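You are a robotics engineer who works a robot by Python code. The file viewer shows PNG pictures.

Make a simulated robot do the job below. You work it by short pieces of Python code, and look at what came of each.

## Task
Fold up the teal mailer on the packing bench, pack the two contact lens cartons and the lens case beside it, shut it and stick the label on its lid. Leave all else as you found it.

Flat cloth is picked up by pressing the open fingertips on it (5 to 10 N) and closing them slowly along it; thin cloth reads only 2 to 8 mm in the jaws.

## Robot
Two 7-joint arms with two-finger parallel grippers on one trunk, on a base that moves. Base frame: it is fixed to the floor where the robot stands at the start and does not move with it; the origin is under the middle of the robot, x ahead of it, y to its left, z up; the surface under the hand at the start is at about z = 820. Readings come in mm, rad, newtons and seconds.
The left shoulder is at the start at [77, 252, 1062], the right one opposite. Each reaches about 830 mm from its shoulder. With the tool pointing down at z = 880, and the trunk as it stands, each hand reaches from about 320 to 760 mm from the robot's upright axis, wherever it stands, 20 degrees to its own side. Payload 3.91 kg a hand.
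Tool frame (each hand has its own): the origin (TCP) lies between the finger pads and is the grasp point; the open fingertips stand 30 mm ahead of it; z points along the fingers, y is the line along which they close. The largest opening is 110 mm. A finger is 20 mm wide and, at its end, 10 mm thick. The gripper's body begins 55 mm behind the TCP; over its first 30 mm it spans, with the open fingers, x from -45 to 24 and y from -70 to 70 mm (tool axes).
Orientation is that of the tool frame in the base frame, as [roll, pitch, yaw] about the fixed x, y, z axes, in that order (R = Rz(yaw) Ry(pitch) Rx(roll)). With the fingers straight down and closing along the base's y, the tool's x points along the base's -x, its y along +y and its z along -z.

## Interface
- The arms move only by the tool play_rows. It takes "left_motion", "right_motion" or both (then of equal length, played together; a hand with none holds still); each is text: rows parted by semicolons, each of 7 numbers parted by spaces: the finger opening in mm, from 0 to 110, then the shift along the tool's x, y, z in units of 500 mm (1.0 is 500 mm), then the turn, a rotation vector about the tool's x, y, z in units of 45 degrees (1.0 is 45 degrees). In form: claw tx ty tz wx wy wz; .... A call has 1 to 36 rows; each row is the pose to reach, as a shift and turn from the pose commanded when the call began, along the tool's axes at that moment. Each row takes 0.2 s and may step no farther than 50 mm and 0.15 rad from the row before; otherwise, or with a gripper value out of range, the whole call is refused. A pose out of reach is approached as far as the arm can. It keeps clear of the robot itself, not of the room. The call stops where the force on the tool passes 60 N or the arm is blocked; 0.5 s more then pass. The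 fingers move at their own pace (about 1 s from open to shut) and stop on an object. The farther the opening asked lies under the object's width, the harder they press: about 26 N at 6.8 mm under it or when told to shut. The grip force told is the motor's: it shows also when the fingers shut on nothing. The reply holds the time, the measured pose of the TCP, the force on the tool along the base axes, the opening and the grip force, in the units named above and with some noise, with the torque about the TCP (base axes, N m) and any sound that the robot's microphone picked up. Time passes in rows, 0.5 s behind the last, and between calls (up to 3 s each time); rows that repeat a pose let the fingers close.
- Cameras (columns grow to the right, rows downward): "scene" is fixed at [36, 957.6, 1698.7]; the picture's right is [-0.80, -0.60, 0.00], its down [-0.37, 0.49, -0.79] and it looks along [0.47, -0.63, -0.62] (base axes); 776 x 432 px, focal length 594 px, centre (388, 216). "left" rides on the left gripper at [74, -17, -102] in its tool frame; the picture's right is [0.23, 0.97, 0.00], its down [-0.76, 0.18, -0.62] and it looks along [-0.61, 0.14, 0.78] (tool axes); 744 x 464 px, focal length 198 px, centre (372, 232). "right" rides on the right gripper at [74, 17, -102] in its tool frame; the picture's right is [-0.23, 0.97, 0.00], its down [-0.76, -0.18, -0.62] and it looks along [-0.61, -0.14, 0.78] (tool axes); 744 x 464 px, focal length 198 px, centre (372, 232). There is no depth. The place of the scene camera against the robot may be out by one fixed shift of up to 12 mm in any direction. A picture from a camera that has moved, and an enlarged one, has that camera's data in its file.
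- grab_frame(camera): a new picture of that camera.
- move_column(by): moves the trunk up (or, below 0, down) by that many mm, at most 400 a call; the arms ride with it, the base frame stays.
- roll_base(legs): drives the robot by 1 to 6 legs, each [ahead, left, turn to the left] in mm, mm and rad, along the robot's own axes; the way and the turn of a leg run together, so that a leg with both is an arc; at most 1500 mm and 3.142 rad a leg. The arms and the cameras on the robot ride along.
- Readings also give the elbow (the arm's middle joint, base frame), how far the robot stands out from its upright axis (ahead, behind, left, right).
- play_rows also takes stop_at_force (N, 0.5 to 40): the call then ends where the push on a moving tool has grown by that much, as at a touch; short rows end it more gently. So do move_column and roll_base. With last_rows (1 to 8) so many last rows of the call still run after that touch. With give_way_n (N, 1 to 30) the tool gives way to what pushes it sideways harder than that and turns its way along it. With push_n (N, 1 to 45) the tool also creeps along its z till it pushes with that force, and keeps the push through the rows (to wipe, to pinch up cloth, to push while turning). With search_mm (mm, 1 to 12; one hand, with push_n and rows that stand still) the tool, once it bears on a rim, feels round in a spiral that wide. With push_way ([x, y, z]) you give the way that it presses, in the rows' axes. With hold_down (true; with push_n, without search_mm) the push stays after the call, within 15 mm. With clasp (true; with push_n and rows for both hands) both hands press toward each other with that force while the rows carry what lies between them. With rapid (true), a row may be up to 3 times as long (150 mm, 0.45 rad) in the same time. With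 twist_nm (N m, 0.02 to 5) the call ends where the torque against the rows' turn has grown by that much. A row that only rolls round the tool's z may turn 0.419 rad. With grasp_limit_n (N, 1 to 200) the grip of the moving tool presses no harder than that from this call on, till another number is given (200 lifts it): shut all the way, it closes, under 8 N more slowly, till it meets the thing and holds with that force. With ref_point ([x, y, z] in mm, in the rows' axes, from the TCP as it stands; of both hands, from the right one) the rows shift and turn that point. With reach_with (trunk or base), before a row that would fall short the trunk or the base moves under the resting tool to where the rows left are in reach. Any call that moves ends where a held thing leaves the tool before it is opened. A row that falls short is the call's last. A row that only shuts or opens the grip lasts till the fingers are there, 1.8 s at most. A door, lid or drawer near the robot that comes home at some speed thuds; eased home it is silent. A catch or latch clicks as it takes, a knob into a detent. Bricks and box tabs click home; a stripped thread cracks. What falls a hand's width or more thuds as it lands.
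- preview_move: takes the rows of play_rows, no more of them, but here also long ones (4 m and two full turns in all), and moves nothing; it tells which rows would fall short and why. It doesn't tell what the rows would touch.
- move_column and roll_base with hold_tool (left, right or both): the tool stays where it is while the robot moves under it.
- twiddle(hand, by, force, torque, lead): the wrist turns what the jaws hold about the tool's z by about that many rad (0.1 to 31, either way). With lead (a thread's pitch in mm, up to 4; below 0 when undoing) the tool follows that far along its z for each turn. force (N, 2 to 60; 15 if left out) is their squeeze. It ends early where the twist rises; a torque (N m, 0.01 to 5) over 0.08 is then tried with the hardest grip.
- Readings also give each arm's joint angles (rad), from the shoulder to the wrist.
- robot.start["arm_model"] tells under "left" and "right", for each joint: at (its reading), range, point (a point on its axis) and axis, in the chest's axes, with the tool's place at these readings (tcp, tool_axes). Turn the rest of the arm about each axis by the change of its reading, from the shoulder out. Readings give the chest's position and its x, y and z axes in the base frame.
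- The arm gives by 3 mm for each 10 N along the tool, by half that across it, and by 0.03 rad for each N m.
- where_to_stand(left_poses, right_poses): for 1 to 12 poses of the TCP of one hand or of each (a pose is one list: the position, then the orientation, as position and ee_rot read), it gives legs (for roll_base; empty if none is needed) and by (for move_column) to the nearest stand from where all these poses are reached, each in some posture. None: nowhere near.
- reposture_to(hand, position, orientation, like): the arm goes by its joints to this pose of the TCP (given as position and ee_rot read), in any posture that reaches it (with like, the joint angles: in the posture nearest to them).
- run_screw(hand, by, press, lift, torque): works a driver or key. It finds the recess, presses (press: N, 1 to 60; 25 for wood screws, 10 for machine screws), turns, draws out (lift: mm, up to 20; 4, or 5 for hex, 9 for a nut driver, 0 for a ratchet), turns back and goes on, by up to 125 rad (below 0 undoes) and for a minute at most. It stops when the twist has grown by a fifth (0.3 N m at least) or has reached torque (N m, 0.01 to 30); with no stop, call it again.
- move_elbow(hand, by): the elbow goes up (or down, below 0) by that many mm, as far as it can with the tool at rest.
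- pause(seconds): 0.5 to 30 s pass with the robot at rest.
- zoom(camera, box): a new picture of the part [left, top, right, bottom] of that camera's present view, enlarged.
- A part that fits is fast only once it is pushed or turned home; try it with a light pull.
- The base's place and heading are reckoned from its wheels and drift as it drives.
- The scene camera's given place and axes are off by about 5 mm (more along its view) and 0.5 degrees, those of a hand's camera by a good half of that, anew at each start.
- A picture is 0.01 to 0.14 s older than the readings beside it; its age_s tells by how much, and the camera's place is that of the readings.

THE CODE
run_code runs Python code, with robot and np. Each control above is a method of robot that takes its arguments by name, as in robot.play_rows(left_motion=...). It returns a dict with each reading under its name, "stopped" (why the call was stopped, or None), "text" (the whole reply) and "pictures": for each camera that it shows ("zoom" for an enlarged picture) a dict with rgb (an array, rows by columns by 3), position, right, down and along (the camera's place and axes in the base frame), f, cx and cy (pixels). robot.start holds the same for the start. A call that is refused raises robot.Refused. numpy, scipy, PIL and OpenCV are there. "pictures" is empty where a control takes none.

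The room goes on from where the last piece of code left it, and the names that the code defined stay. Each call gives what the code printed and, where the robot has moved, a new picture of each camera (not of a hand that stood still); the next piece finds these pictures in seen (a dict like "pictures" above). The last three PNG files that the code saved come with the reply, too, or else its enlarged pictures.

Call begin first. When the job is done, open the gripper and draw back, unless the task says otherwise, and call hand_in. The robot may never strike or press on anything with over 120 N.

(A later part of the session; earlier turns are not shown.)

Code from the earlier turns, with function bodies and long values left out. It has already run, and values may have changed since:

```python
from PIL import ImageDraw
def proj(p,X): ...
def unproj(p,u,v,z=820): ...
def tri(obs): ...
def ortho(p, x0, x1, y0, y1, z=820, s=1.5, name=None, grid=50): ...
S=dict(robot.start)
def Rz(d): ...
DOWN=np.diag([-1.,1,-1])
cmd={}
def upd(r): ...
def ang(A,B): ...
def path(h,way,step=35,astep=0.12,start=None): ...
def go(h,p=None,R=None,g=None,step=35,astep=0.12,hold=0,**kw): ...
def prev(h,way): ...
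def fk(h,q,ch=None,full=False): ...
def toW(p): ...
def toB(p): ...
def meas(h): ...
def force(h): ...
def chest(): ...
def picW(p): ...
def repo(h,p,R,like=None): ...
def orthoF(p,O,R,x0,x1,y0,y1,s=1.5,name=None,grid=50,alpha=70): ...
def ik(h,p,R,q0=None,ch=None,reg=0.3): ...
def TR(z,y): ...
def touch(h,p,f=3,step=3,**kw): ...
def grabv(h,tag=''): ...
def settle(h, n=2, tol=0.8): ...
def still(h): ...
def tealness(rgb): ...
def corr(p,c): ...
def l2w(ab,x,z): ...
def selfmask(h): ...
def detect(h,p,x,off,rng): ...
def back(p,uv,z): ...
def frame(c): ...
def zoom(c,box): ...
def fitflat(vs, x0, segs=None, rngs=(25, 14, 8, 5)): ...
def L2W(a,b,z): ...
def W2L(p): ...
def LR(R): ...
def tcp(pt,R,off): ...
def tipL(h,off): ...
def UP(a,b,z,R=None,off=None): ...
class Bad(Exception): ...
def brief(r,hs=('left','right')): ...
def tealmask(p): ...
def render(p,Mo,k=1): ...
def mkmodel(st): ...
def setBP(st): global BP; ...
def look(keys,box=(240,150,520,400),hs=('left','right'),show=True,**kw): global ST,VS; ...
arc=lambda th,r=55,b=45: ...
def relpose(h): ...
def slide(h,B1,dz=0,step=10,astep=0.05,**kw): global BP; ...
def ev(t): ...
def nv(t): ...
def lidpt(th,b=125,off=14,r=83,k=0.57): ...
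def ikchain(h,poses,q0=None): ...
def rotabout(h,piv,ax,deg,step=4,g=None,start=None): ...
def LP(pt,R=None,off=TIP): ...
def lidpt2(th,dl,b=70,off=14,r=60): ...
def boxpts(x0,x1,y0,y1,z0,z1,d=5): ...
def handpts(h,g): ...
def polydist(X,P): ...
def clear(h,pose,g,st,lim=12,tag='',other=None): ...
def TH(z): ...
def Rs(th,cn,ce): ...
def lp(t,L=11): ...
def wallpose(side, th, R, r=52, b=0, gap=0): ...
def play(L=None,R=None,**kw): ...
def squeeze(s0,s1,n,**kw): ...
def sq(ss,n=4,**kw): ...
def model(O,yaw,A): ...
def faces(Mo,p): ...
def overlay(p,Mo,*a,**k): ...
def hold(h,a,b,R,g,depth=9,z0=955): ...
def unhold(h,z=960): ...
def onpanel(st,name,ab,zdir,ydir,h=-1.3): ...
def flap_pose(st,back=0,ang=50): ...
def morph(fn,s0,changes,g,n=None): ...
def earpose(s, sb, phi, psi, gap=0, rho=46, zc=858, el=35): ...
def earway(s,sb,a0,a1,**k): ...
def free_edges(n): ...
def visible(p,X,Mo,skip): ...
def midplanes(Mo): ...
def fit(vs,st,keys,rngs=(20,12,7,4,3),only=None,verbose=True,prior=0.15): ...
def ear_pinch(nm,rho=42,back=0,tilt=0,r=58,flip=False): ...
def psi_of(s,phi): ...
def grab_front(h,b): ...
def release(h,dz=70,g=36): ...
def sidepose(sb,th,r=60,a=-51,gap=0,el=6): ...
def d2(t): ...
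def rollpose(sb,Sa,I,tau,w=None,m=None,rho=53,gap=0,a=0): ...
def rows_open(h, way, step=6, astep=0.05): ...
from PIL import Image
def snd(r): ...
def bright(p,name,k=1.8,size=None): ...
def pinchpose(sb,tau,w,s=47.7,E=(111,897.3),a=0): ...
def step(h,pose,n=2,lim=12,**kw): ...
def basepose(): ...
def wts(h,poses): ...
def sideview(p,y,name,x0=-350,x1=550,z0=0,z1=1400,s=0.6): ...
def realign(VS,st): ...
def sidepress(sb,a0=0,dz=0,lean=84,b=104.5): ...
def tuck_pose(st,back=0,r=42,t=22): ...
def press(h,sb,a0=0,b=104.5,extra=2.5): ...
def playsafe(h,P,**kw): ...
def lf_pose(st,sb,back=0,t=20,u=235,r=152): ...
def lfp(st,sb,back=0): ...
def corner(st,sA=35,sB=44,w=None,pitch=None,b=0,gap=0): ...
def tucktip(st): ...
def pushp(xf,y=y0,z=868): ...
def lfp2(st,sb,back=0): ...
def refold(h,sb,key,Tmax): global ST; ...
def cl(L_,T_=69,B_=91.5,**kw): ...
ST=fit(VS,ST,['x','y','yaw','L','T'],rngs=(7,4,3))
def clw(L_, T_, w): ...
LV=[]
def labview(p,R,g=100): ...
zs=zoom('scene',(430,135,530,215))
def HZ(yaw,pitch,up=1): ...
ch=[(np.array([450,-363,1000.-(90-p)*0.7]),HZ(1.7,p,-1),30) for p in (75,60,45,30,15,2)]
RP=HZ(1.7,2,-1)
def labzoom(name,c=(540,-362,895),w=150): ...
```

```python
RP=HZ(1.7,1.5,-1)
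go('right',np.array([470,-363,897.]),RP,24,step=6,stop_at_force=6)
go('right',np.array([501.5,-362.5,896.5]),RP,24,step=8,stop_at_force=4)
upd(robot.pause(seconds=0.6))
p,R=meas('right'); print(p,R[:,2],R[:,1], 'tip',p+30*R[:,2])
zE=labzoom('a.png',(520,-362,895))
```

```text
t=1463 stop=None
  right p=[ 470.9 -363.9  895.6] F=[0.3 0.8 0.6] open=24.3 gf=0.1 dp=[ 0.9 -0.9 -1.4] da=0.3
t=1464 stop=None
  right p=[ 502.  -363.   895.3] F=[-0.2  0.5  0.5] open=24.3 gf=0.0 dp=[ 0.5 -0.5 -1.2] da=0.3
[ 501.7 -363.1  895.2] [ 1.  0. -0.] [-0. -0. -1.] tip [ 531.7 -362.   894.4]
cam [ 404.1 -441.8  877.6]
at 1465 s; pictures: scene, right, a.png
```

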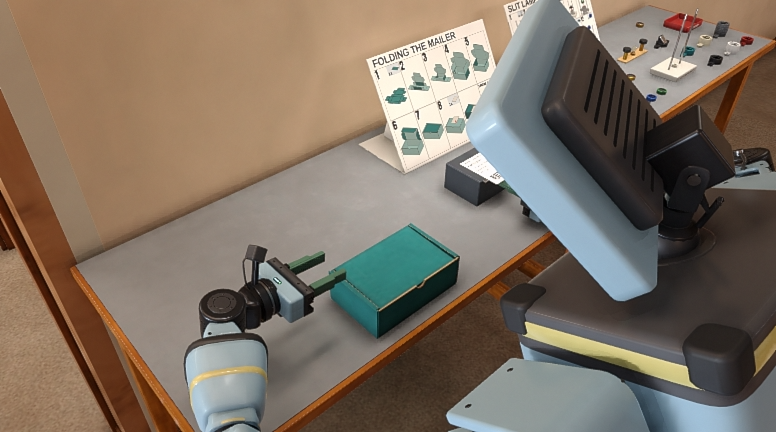

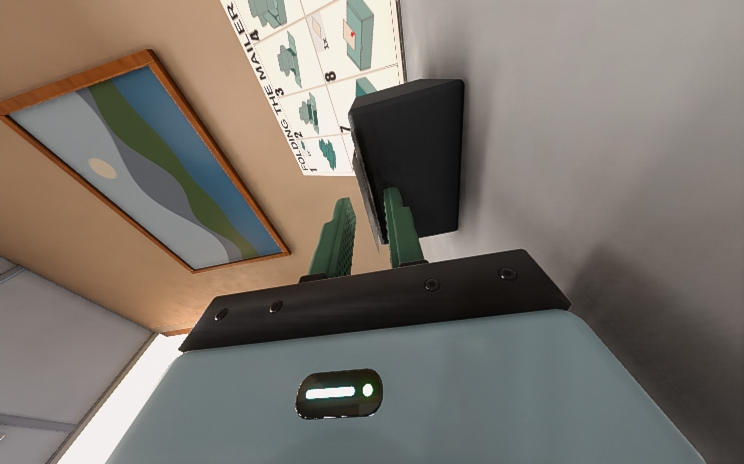

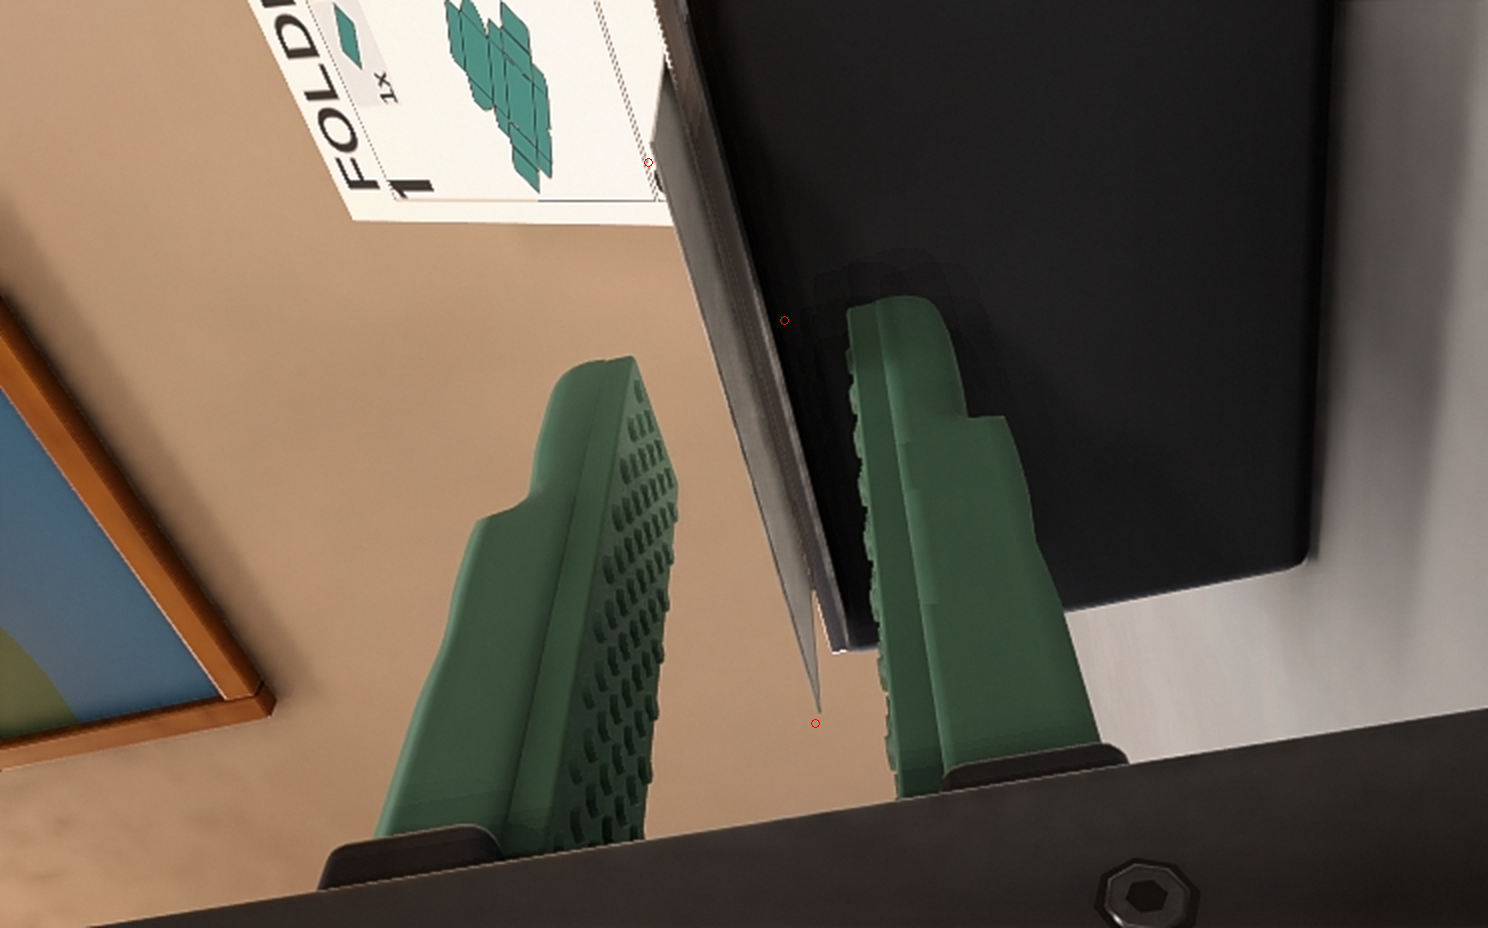

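```python
pc=np.array([502.5,-362.5,896.3])
step('right',(pc,RP,10),n=3)
step('right',(pc,RP,0),n=6,grasp_limit_n=15)
upd(robot.pause(seconds=0.6)); print(S['text'][:600])
zE=labzoom('a.png',(520,-362,895))
```

```text
g=10.0 open=10.2 gf=0.0 F [-0.8 -0.3  0.3] T [0.03, -0.02, -0.02] [  28.  -395.7  894.8] []
g=0.0 open=0.4 gf=18.4 F [-0.2 -1.1  1.9] T [-0.04, -0.19, -0.04] [  27.8 -396.2  897.1] []
time: 1467.9
left_position: [572.4, 427.1, 970.7]
left_ee_rot: [3.119, -1.467, -1.723]
left_force: [-0.7, 0.4, -0.1]
left_mean force: [0.04, 0.03, 0.19]
left_ft_torque: [0.03, -0.04, -0.05]
left_opening: 49.6
left_finger_force: 0.0
left_joint angles: [1.377, 0.691, -0.939, 1.314, 2.494, -1.117, 1.667]
left_elbow: [340.7, 775.2, 997.4]
right_position: [486.5, -125.8, 897.1]
right_ee_rot: [-1.589, -0.002, -1.736]
right_force: [0.2, -0.8, 2.4]
right_mean force: [0.05, 0.25, 2.54]
right_ft_torque: [-0.02, -0.2, -0.03]
right_opening: 0.4
right_finger_force: 18.4
right_joint angles: [1.353, 1.213, -
cam [ 405.9 -440.1  878.1]
at 1468 s; pictures: scene, right, a.png
```

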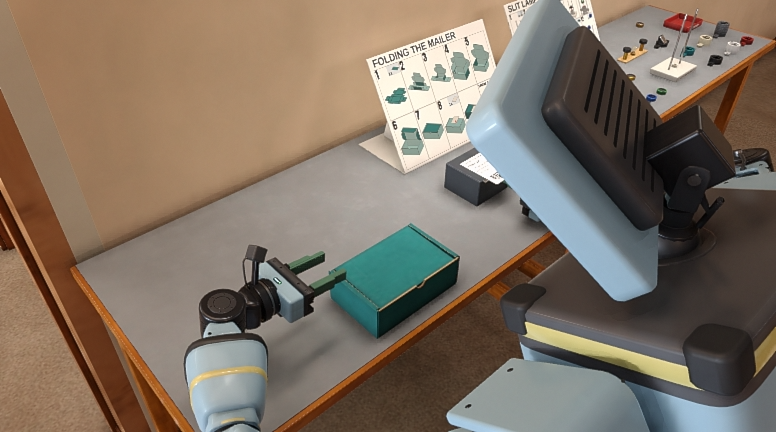

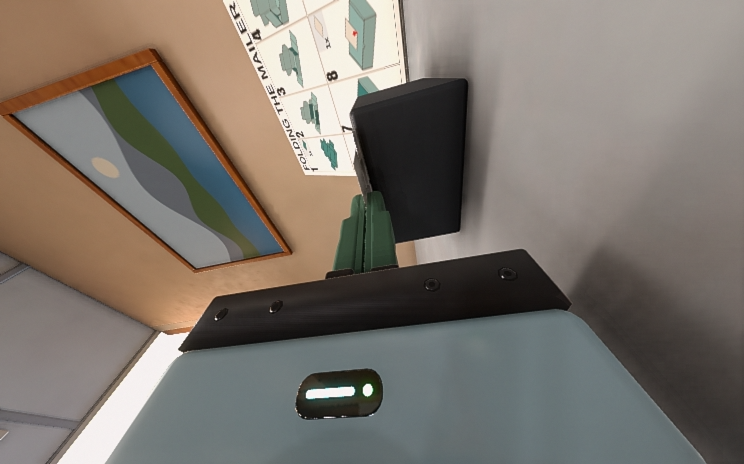

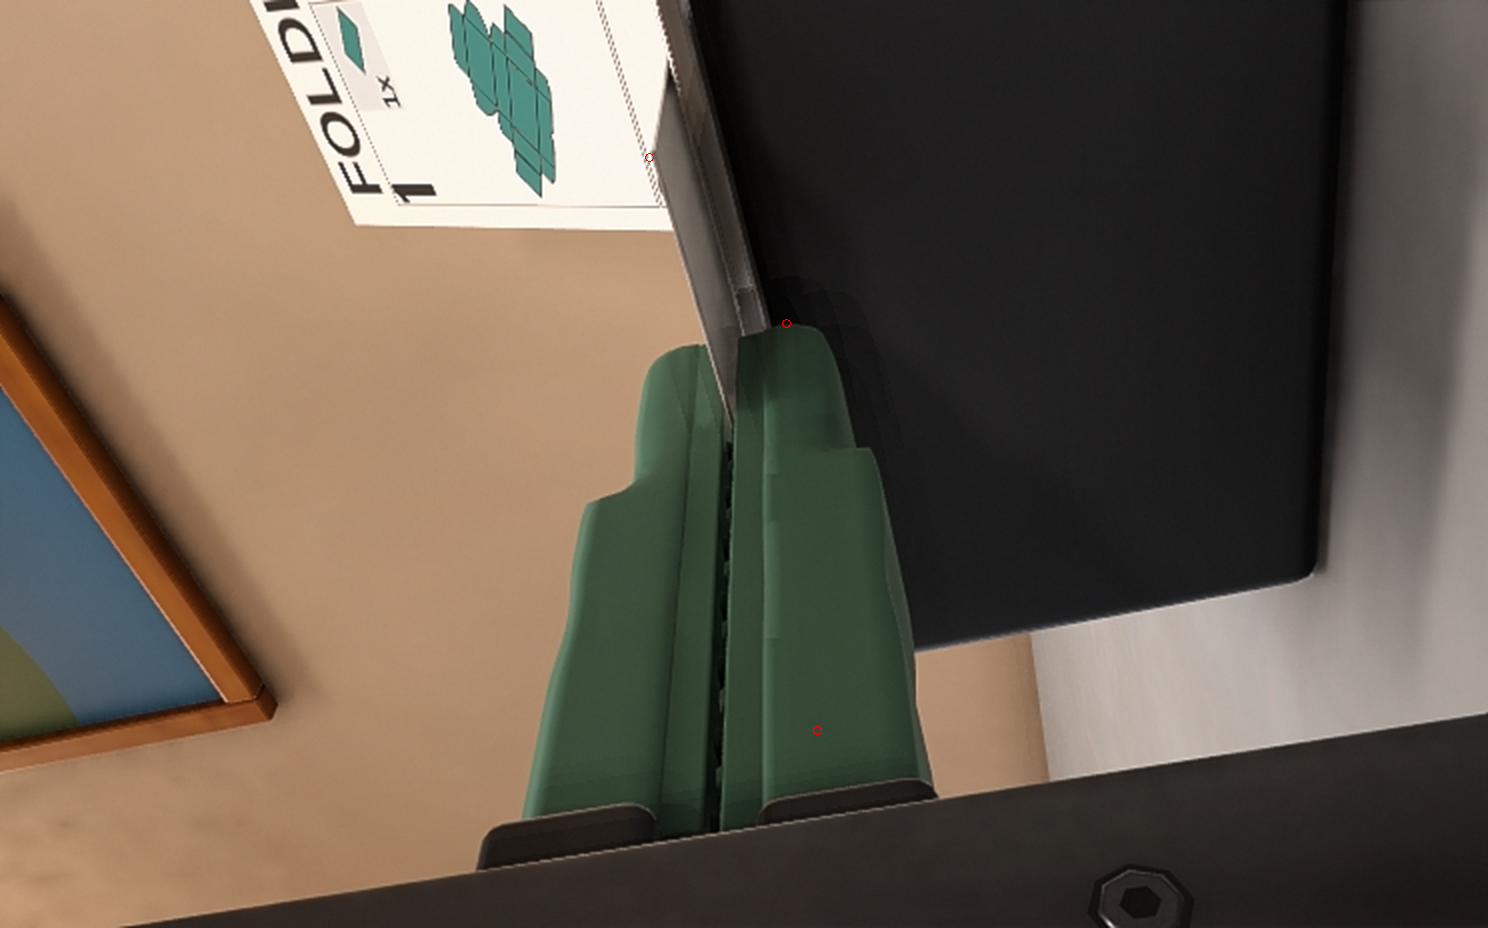

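```python
for dx,dz in ((0,2),(-1,4),(-2,7),(-4,11),(-7,16)):
    ok=step('right',(pc+np.array([dx,0,dz]),RP,0),n=2,lim=8)
    if not ok: break
zE=labzoom('a.png',(540,-362,905))
zs=zoom('scene',(430,135,530,215)); Image.fromarray(np.asarray(zs['rgb']).astype('uint8')).save('b.png')
```

```text
g=0.0 open=0.4 gf=18.1 F [0.6 0.9 1.7] T [-0.02, -0.13, -0.01] [  26.8 -397.2  896.6] []
g=0.0 open=0.4 gf=18.4 F [-0.2 -0.1 -0.7] T [-0.02, 0.01, 0.02] [  26.2 -395.8  899.4] []
g=0.0 open=0.4 gf=18.4 F [ 0.8 -0.4 -0.8] T [0.03, 0.0, 0.03] [  27.  -395.2  901.4] []
g=0.0 open=0.4 gf=17.6 F [-0.1  0.6  0. ] T [0.02, 0.0, -0.04] [  23.5 -395.3  906.1] []
g=0.0 open=0.4 gf=17.8 F [-0.1 -0.  -1. ] T [0.0, 0.01, 0.0] [  21.8 -395.6  910.9] []
cam [ 398.1 -441.2  894.5]
at 1471 s; pictures: scene, right, a.png, b.png
```

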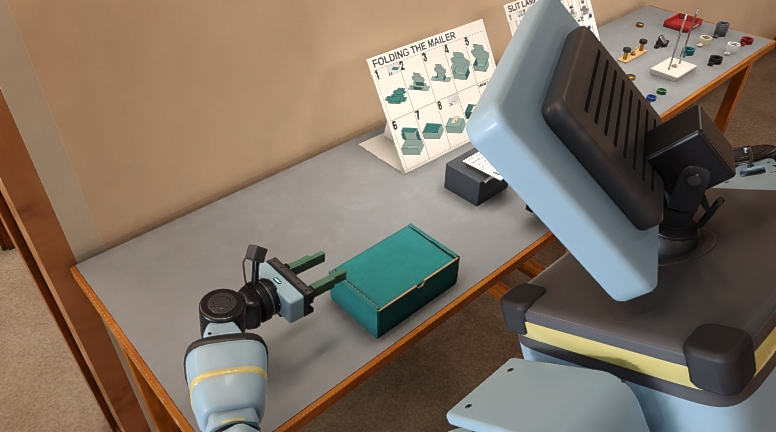

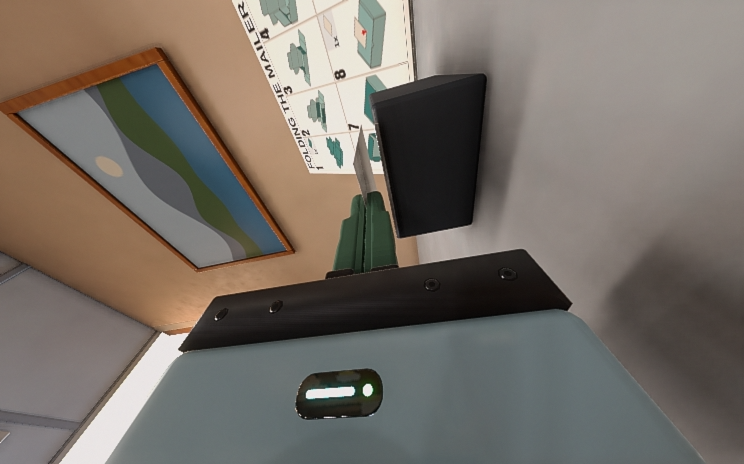

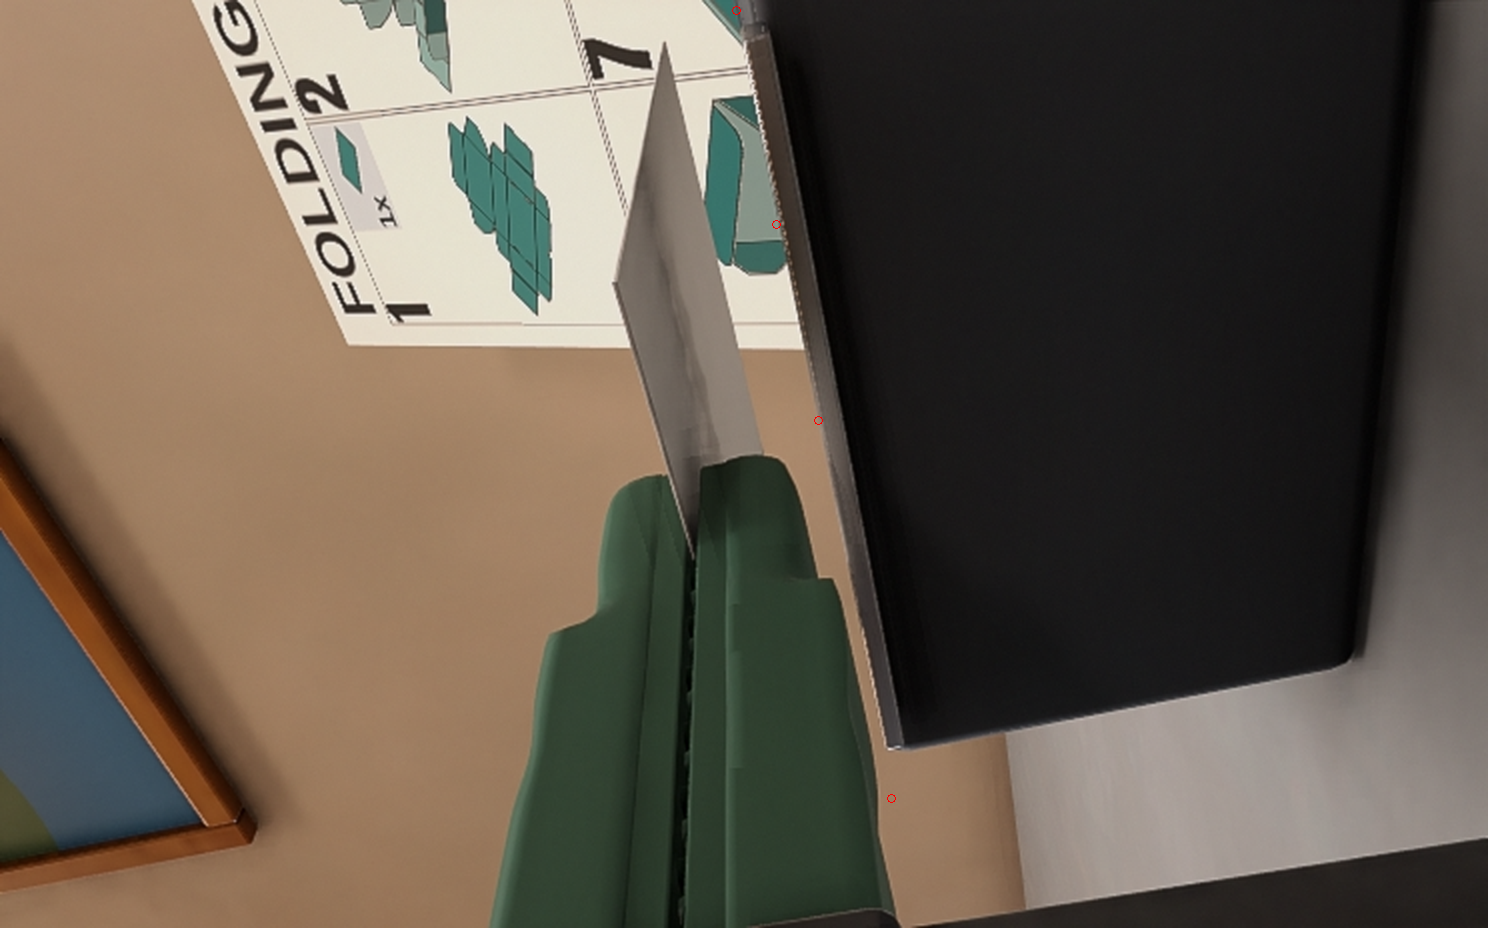

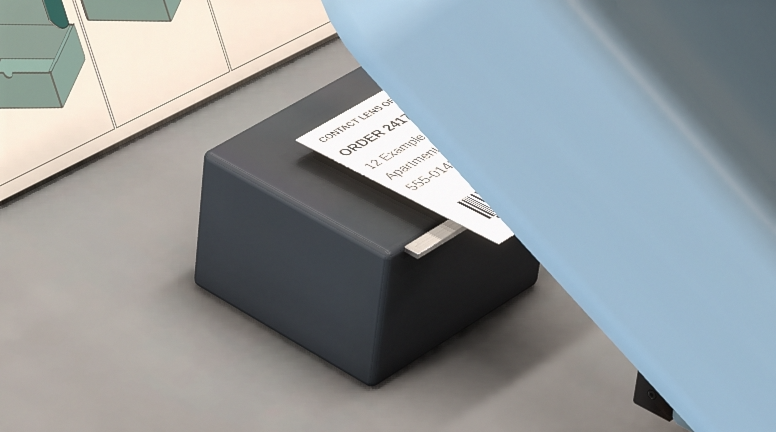

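```python
go('right',np.array([470,-362,975.]),HZ(1.7,4,-1),0,step=15,quiet=True)
def Lp(a,b,z,lean=35):
    zz=np.array([0,-np.sin(np.radians(lean)),-np.cos(np.radians(lean))]); R=LR(TR(zz,[-1,0,0]))
    return L2W(a,b,z)-30*R[:,2],R
pL,RL=Lp(52,130,1000,40); print(pL,RL, cmd['left'][1])
def Rlab(th,h,da=0,db=0,dyaw=0):
    R=HZ(ST['yaw']+dyaw,th,-1); far=L2W(57+da,db,899+h); return far-128.5*R[:,2],R
ikchain('right',[(np.array([440,-200,985.]),HZ(1.7,8,-1)),Rlab(10,50),Rlab(10,0)])
ikchain('left',[(pL,RL),Lp(52,0,901,35),Lp(52,0,901,0)])
print(S['stands out'])
```

```text
[ 513.2  183.  1023. ] [[ 0.  -1.   0. ]
 [-0.8 -0.  -0.6]
 [ 0.6  0.  -0.8]] [[ 0.  -1.   0. ]
 [-0.1 -0.  -1. ]
 [ 1.   0.  -0.1]]
[1.53, 1.08, -1.53, 2.31, -0.33, -1.23, 0.09] err 0.0 elbow [ 135.7 -486.7 1063.9] wrist [ 251.9 -205.5 1011.5]
[1.49, 0.31, -1.57, 2.12, -0.37, -1.78, -0.08] err 0.0 elbow [ 250.  -279.3  983.1] wrist [ 208.5   25.8 1004.3]
[1.42, 0.32, -1.64, 2.03, -0.45, -1.72, 0.0] err 0.0 elbow [ 237.3 -281.4  963.9] wrist [208.5  25.8 954.3]
[1.89, 0.59, -1.27, 1.27, 1.95, -1.32, 2.21] err 0.0 elbow [ 247.4  459.3 1118.1] wrist [ 510.   305.1 1168.5]
[1.81, 0.27, -1.4, 1.12, 1.78, -1.14, 2.31] err 0.0 elbow [ 279.8  361.2 1084.8] wrist [ 513.7  159.9 1081.2]
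[2.0, -0.09, -1.64, 0.76, 1.61, -1.51, 2.43] err 0.0 elbow [ 288.7  240.5 1139.7] wrist [ 517.    33.8 1121. ]
[634.0, 287.0, 523.0, 643.0]
at 1472 s; pictures: scene, right
```

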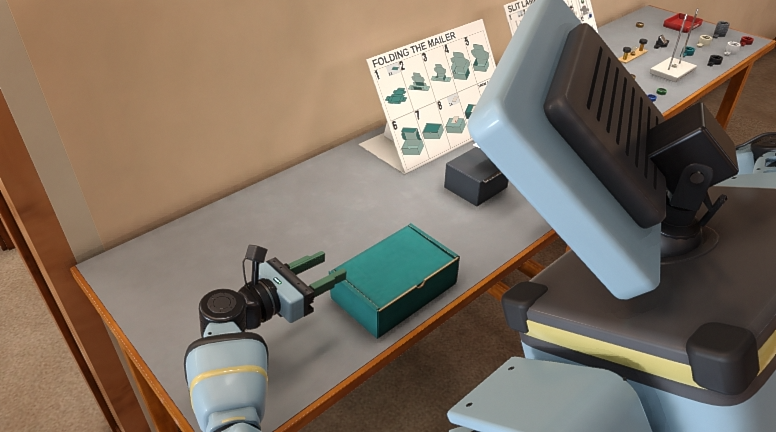

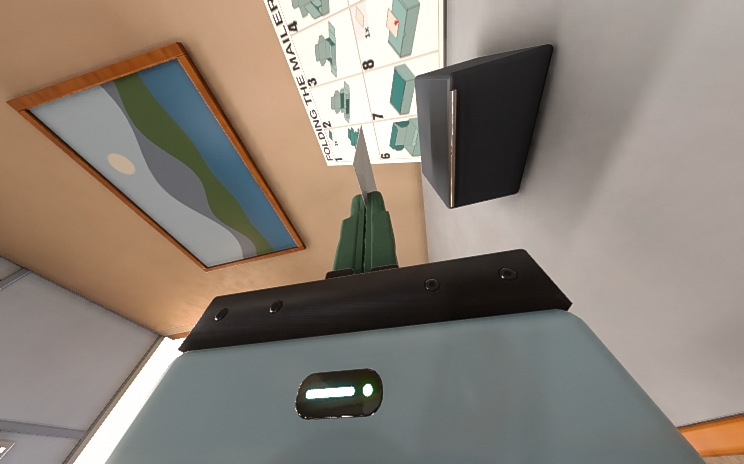

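```python
go('left',pL,RL,50,quiet=True)
p1,R1=Rlab(10,50)
r=play(R=path('right',[(np.array([425,-200,990.]),HZ(1.7,8,-1),0),(p1,R1,0)],22,0.08))
print(np.round(S['right_joint angles'],2), toW(np.array(S['right_elbow'])) if callable(toW) else '')
look(['x','y','yaw','L'],hs=('left',),show=False)
print({k:round(float(ST[k]),1) for k in ('x','y','yaw','L','B')})
zs=zoom('scene',(330,215,480,345)); Image.fromarray(np.asarray(zs['rgb']).astype('uint8')).save('b.png')
```

```text
t=1478 stop=None
  right p=[392.7  29.2 969.6] F=[ 0.5 -0.2 -0.5] open=0.4 gf=18.2 dp=[-2.8 -1.4 -1.7] da=0.4
[ 1.5  0.3 -1.6  2.1 -0.4 -1.8 -0.1] [ 249.4 -282.7  979.8]
x=464.7(0.1) y=31.1(0.2) yaw=1.4(0.1) L=89.3(0.3) n=273 ridge=15 med=0.56
{'x': 464.7, 'y': 31.1, 'yaw': 1.4, 'L': 89.3, 'B': 91.2}
at 1479 s; pictures: scene, right, left, b.png
```

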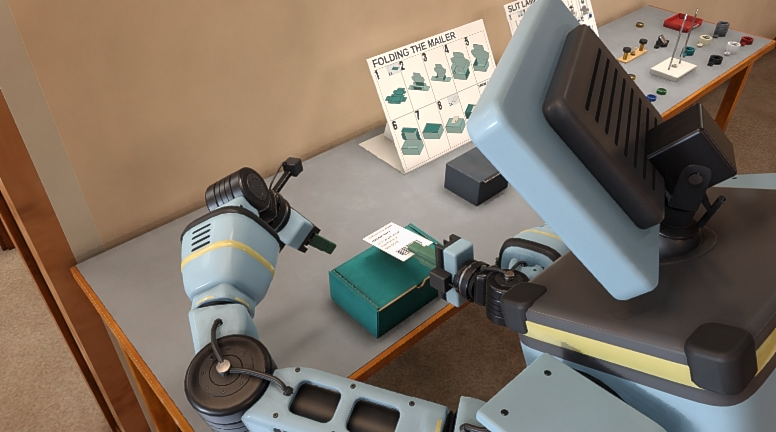

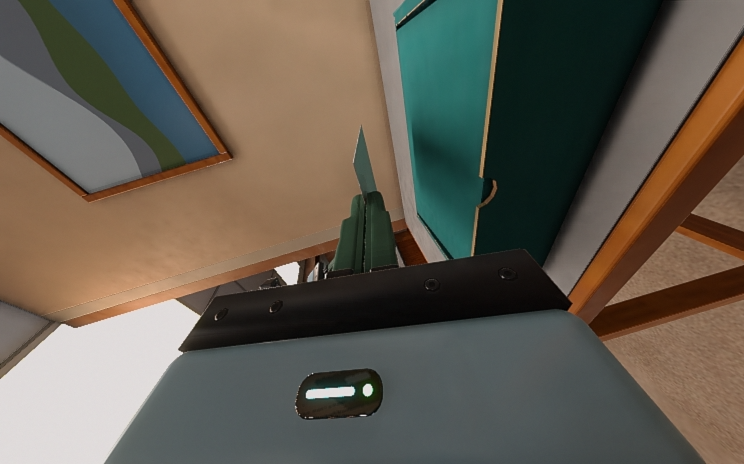

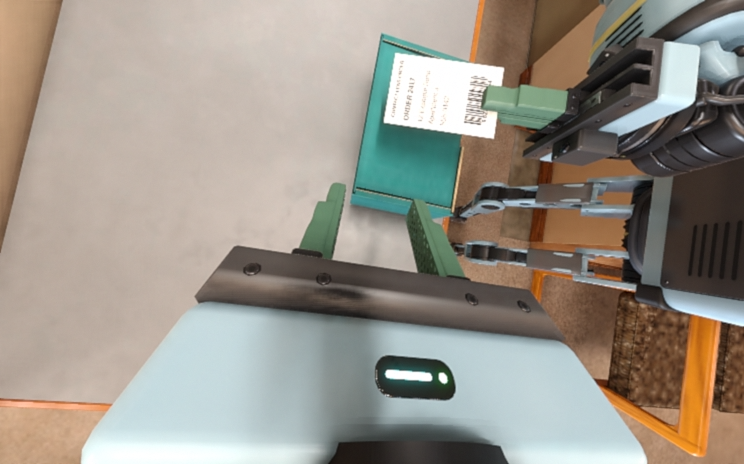

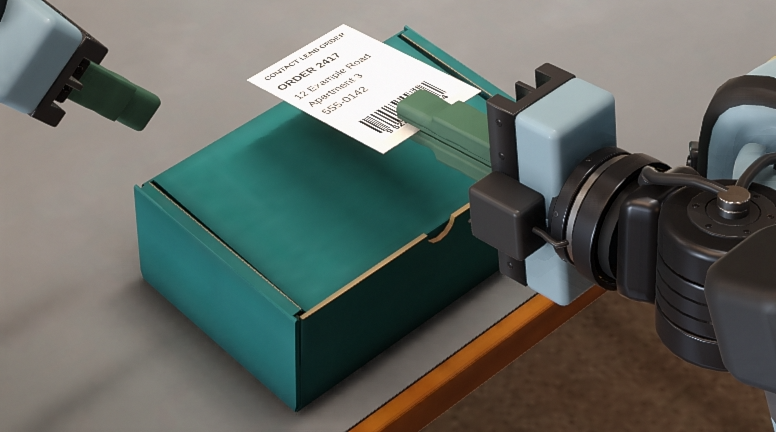

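```python
p1,R1=Rlab(10,12)
go('right',p1,R1,0,step=8,stop_at_force=3)
upd(robot.pause(seconds=0.6))
Mo=mkmodel(ST); print([k for k in Mo])
for k in Mo:
    if k in('L','lid','L_'): print(k,np.round([W2L(q) for q in Mo[k]],1))
zl=zoom('left',(340,20,560,220)); zs=zoom('scene',(330,215,480,345))
def labcorners():
    p,R=meas('right'); return np.array([p+R@np.array([sx*38,0,zz]) for sx,zz in((-1,14),(1,14),(1,128.5),(-1,128.5))])
C=labcorners(); print(np.round([W2L(q) for q in C],1))
for z_,n in((zl,'a.png'),(zs,'b.png')):
    im=Image.fromarray(np.asarray(z_['rgb']).astype('uint8')); im=im.resize((im.width*2,im.height*2),Image.LANCZOS); d=ImageDraw.Draw(im)
    uv,_=proj(z_,C)
    for q in uv*2: d.ellipse([q[0]-4,q[1]-4,q[0]+4,q[1]+4],outline=(255,0,0))
    uv,_=proj(z_,np.array([L2W(a,b,899) for a,b in((-67,-97),(-67,97),(68,97),(68,-97))]))
    for q in uv*2: d.ellipse([q[0]-4,q[1]-4,q[0]+4,q[1]+4],outline=(255,255,0))
    im.save(n)
```

```text
t=1481 stop=None
  right p=[394.3  27.4 932.8] F=[ 0.7  0.1 -0.3] open=0.4 gf=17.9 dp=[-0.8 -2.  -0.5] da=0.5
['base', 'Tbase_', 'F', 'TF_', 'B', 'TB_', 'L', 'TL_', 'T', 'TT_', 'FEl', 'TFEl_', 'BEl', 'TBEl_', 'LFl', 'TLFl_', 'Sl', 'TSl_', 'Il', 'TIl_', 'slotl1', 'Tslotl1_', 'slotl2', 'Tslotl2_', 'FEr', 'TFEr_', 'BEr', 'TBEr_', 'LFr', 'TLFr_', 'Sr', 'TSr_', 'Ir', 'TIr_', 'slotr1', 'Tslotr1_', 'slotr2', 'Tslotr2_']
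L [[ 67.9  97.  895.7]
 [-66.6  97.  894.4]
 [-66.6 -97.  894.4]
 [ 67.9 -97.  895.7]]
[[-56.1  36.6 930.1]
 [-55.6 -39.4 929.7]
 [ 57.1 -38.6 909.8]
 [ 56.6  37.4 910.2]]
at 1481 s; pictures: scene, right, a.png, b.png
```

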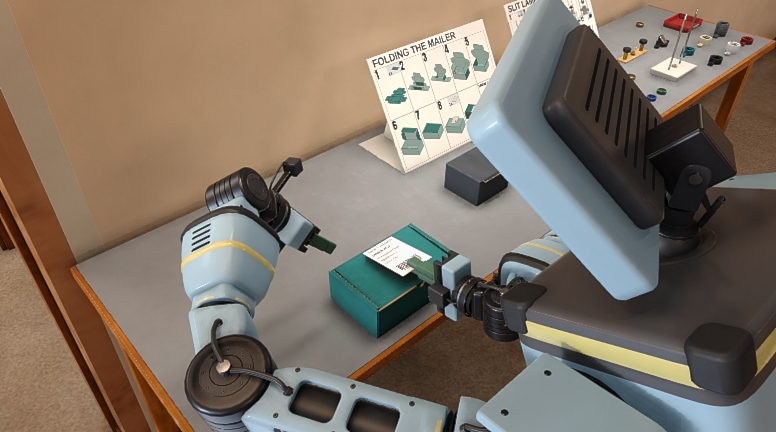

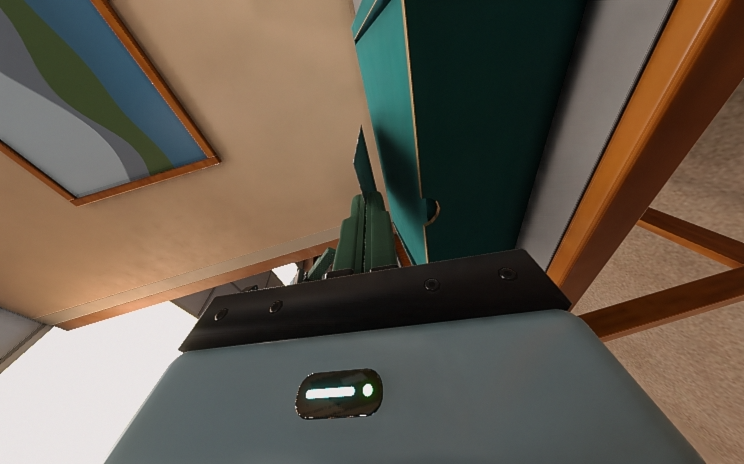

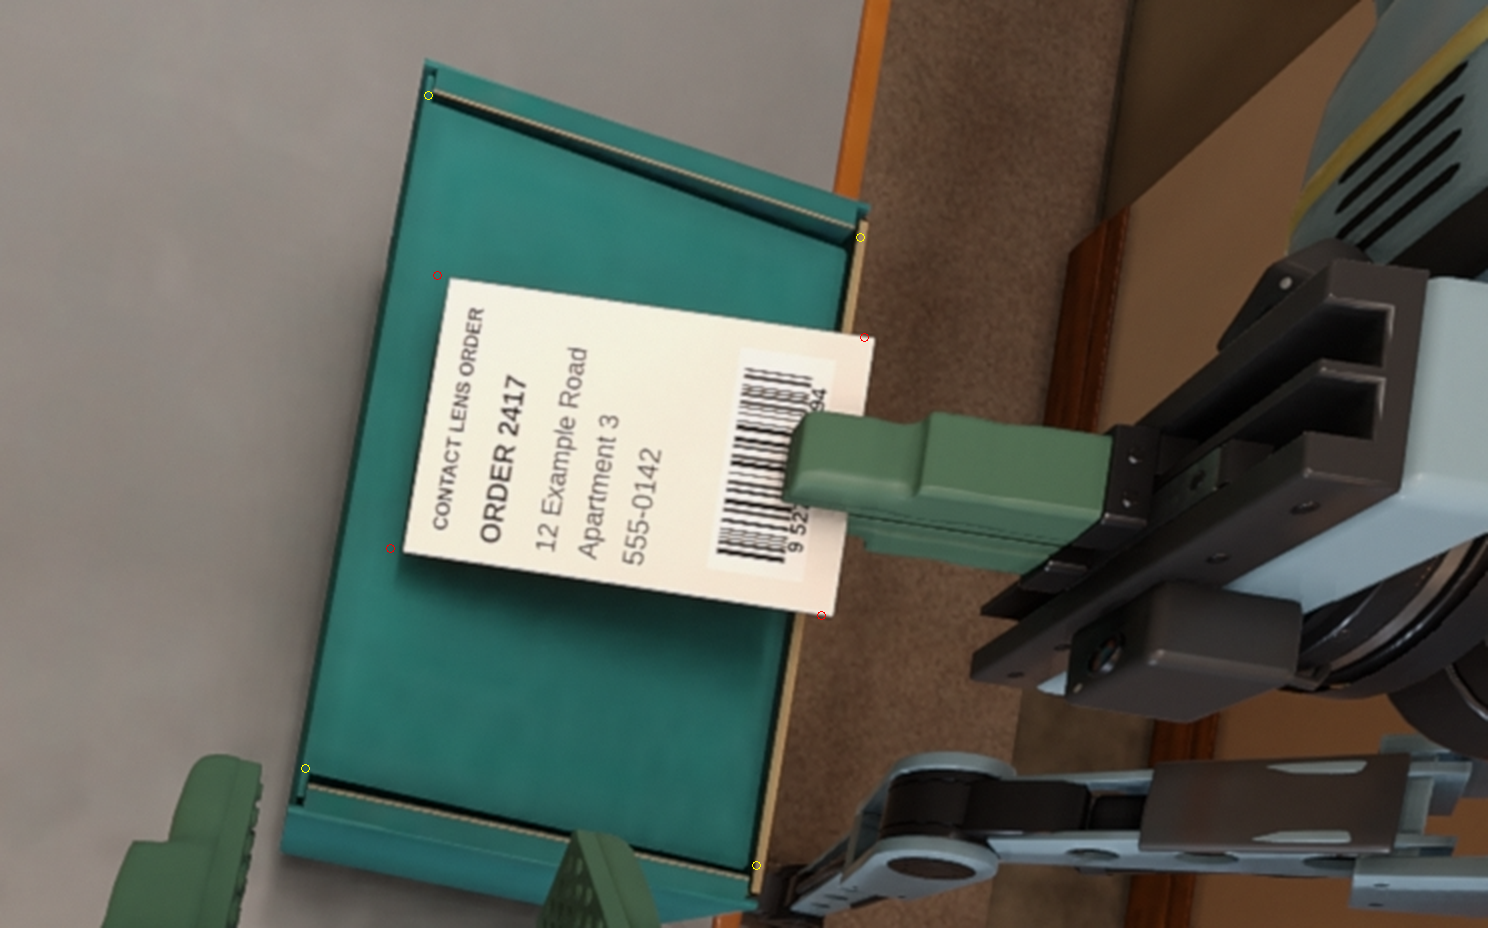

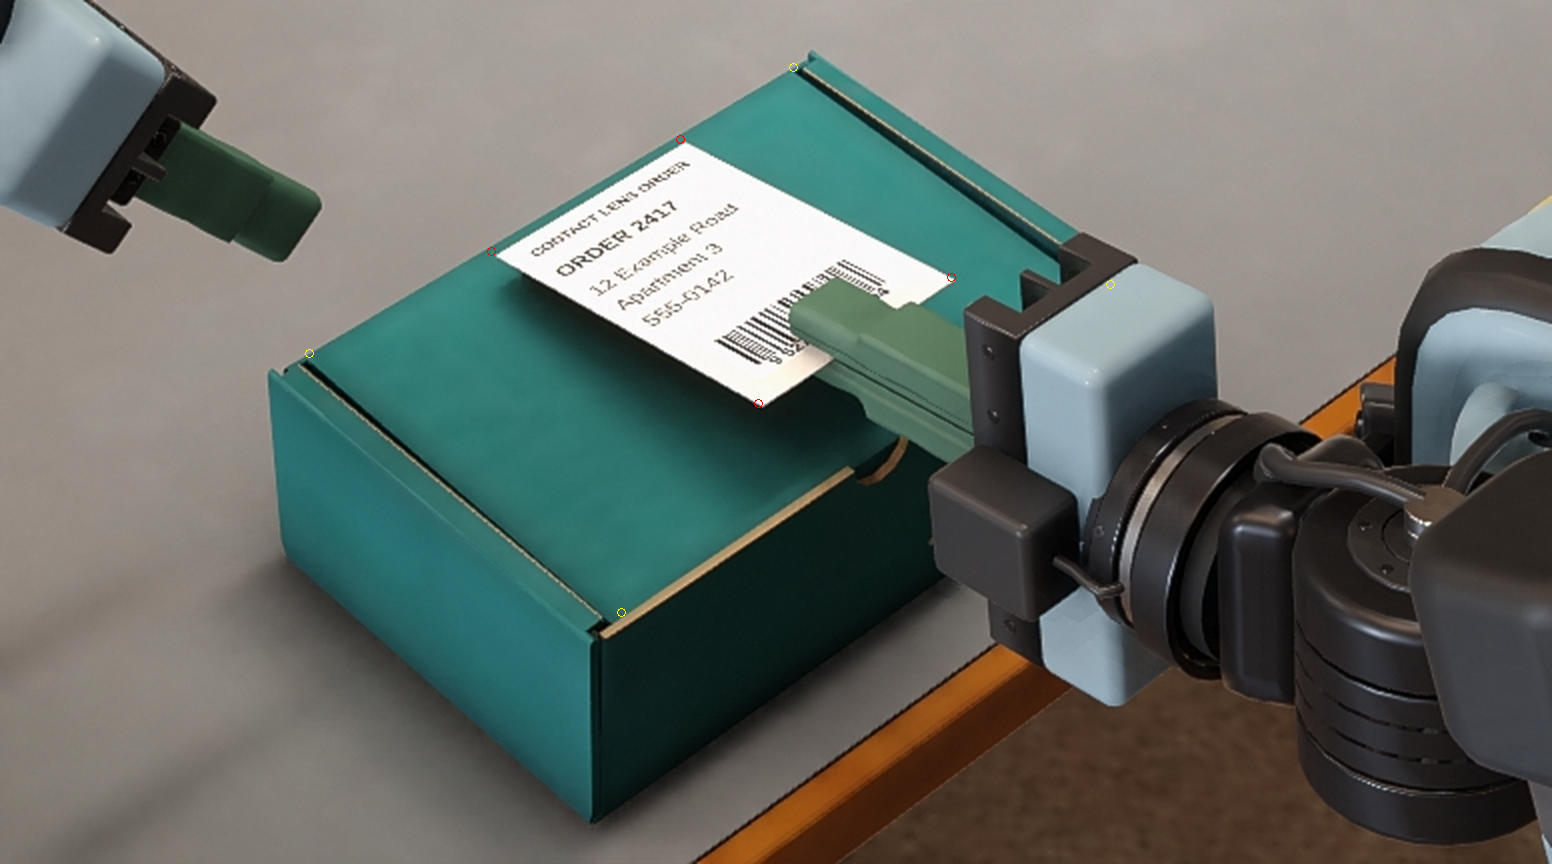

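```python
for h in (7,3,1,-0.5,-2,-3.5):
    p1,R1=Rlab(10.5,h,da=4,db=2)
    ok=step('right',(p1,R1,0),n=3,lim=4)
    print(np.round([W2L(q) for q in labcorners()[2:]],1).tolist())
    if not ok or abs(S['right_ft_torque'][1])>0.09: break
zl=zoom('left',(340,20,560,220)); zs=zoom('scene',(330,215,480,345)); zr=zoom('right',(290,90,490,250))
```

```text
g=0.0 open=0.4 gf=18.3 F [-0.  -0.4 -1. ] T [-0.02, -0.01, -0.01] [-66.2   1.  927.2] []
[[60.5, -36.0, 904.2], [60.0, 40.0, 904.2]]
g=0.0 open=0.4 gf=17.9 F [-0.3  0.   0. ] T [0.04, 0.02, -0.01] [-65.1   0.6 924. ] []
[[61.6, -36.4, 901.0], [61.0, 39.6, 901.0]]
g=0.0 open=0.4 gf=18.7 F [0.6 0.  0.1] T [0.01, -0.02, 0.02] [-65.8  -1.  923.5] []
[[60.9, -38.1, 900.5], [60.3, 37.9, 900.5]]
g=0.0 open=0.4 gf=18.7 F [ 0.6  0.9 -0.4] T [0.01, 0.02, 0.0] [-67.2   0.1 922.3] []
[[59.5, -36.9, 899.3], [58.9, 39.1, 899.3]]
g=0.0 open=0.4 gf=17.8 F [-0.9 -0.5 -0.4] T [-0.04, -0.07, -0.02] [-66.4   0.8 920.9] []
[[60.3, -36.3, 898.1], [59.7, 39.7, 898.1]]
g=0.0 open=0.4 gf=18.6 F [-0.8  0.1  1.2] T [-0.09, -0.17, 0.01] [-66.5   0.8 920.4] []
[[60.1, -36.3, 897.3], [59.6, 39.7, 897.5]]
at 1486 s; pictures: scene, right, 2372_zoom.png, 2373_zoom.png, 2374_zoom.png
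```

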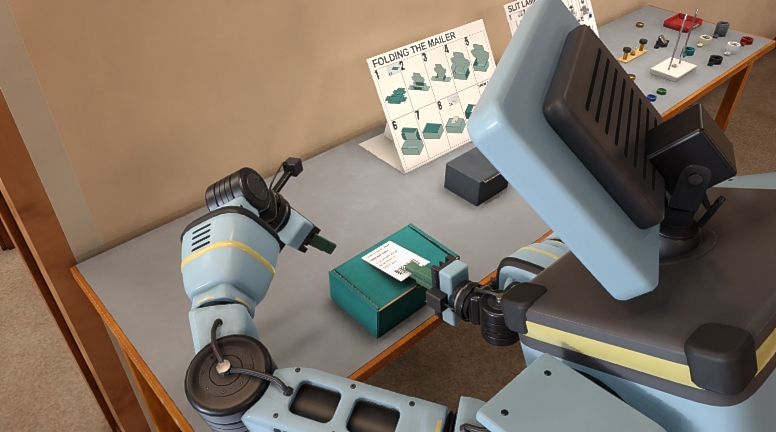

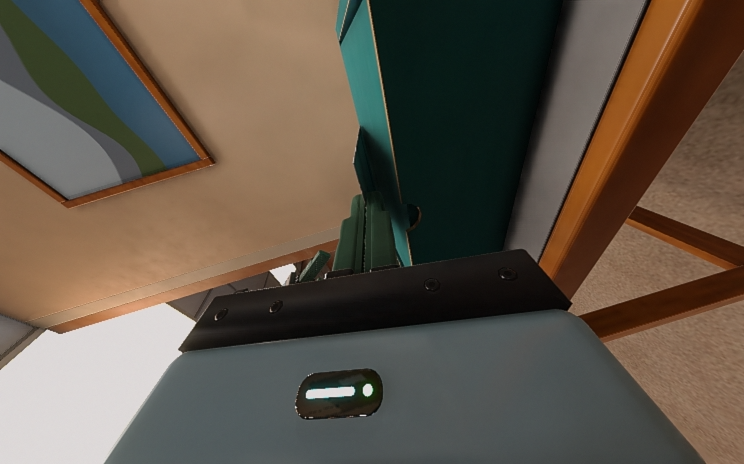

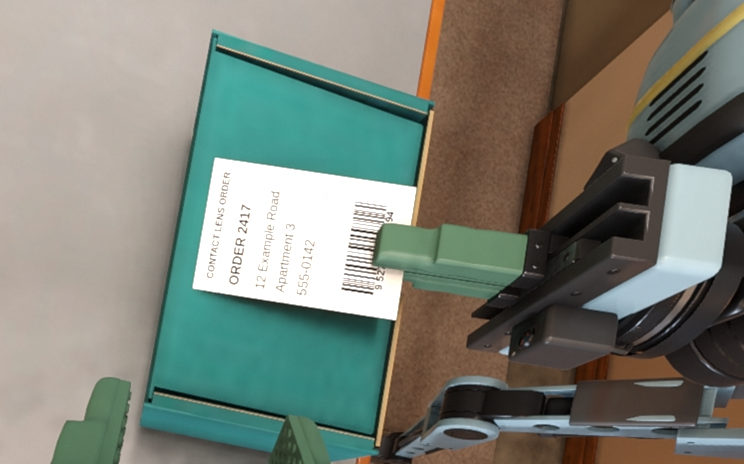

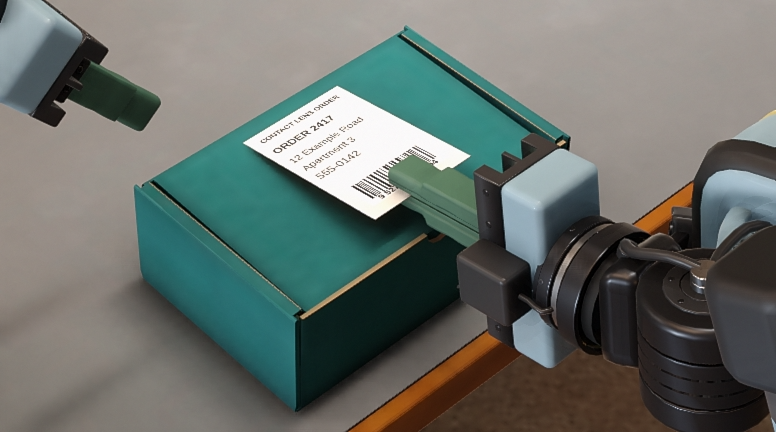

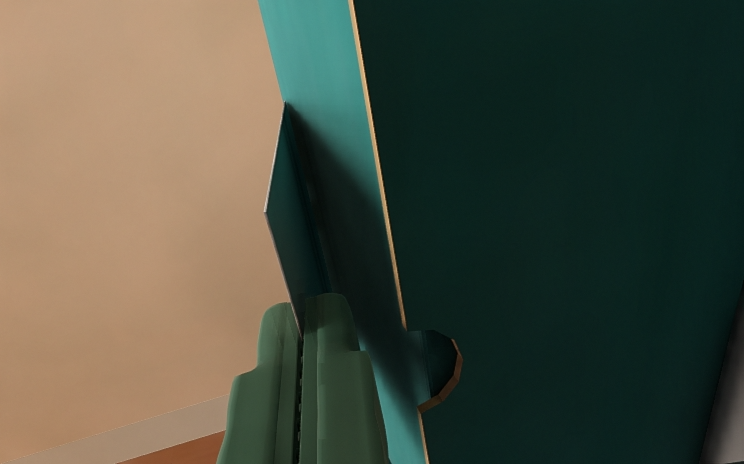

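```python
ortho(zl,380,550,-90,150,898,4,'a.png',20)
ortho(zs,380,550,-90,150,898,4,'b.png',20)
p,R=Lp(52,0,925,30)
play(L=path('left',[(Lp(52,40,960,30)[0],R,0),(p,R,0)],25,0.1)+[(p,R,0)]*2,grasp_limit_n=15)
zs2=zoom('scene',(330,215,480,345)); Image.fromarray(np.asarray(zs2['rgb']).astype('uint8')).save('c.png')
print(force('right'),S['right_ft_torque'])
```

```text
t=1488 stop=None
  left p=[515.6  46.6 952.6] F=[ 0.4  0.1 -0.1] open=0.1 gf=14.6 dp=[-0.7 -0.7  1.6] da=0.2
[0.1 0.  1.2] [-0.07, -0.19, 0.0]
at 1488 s; pictures: scene, left, a.png, b.png, c.png
```

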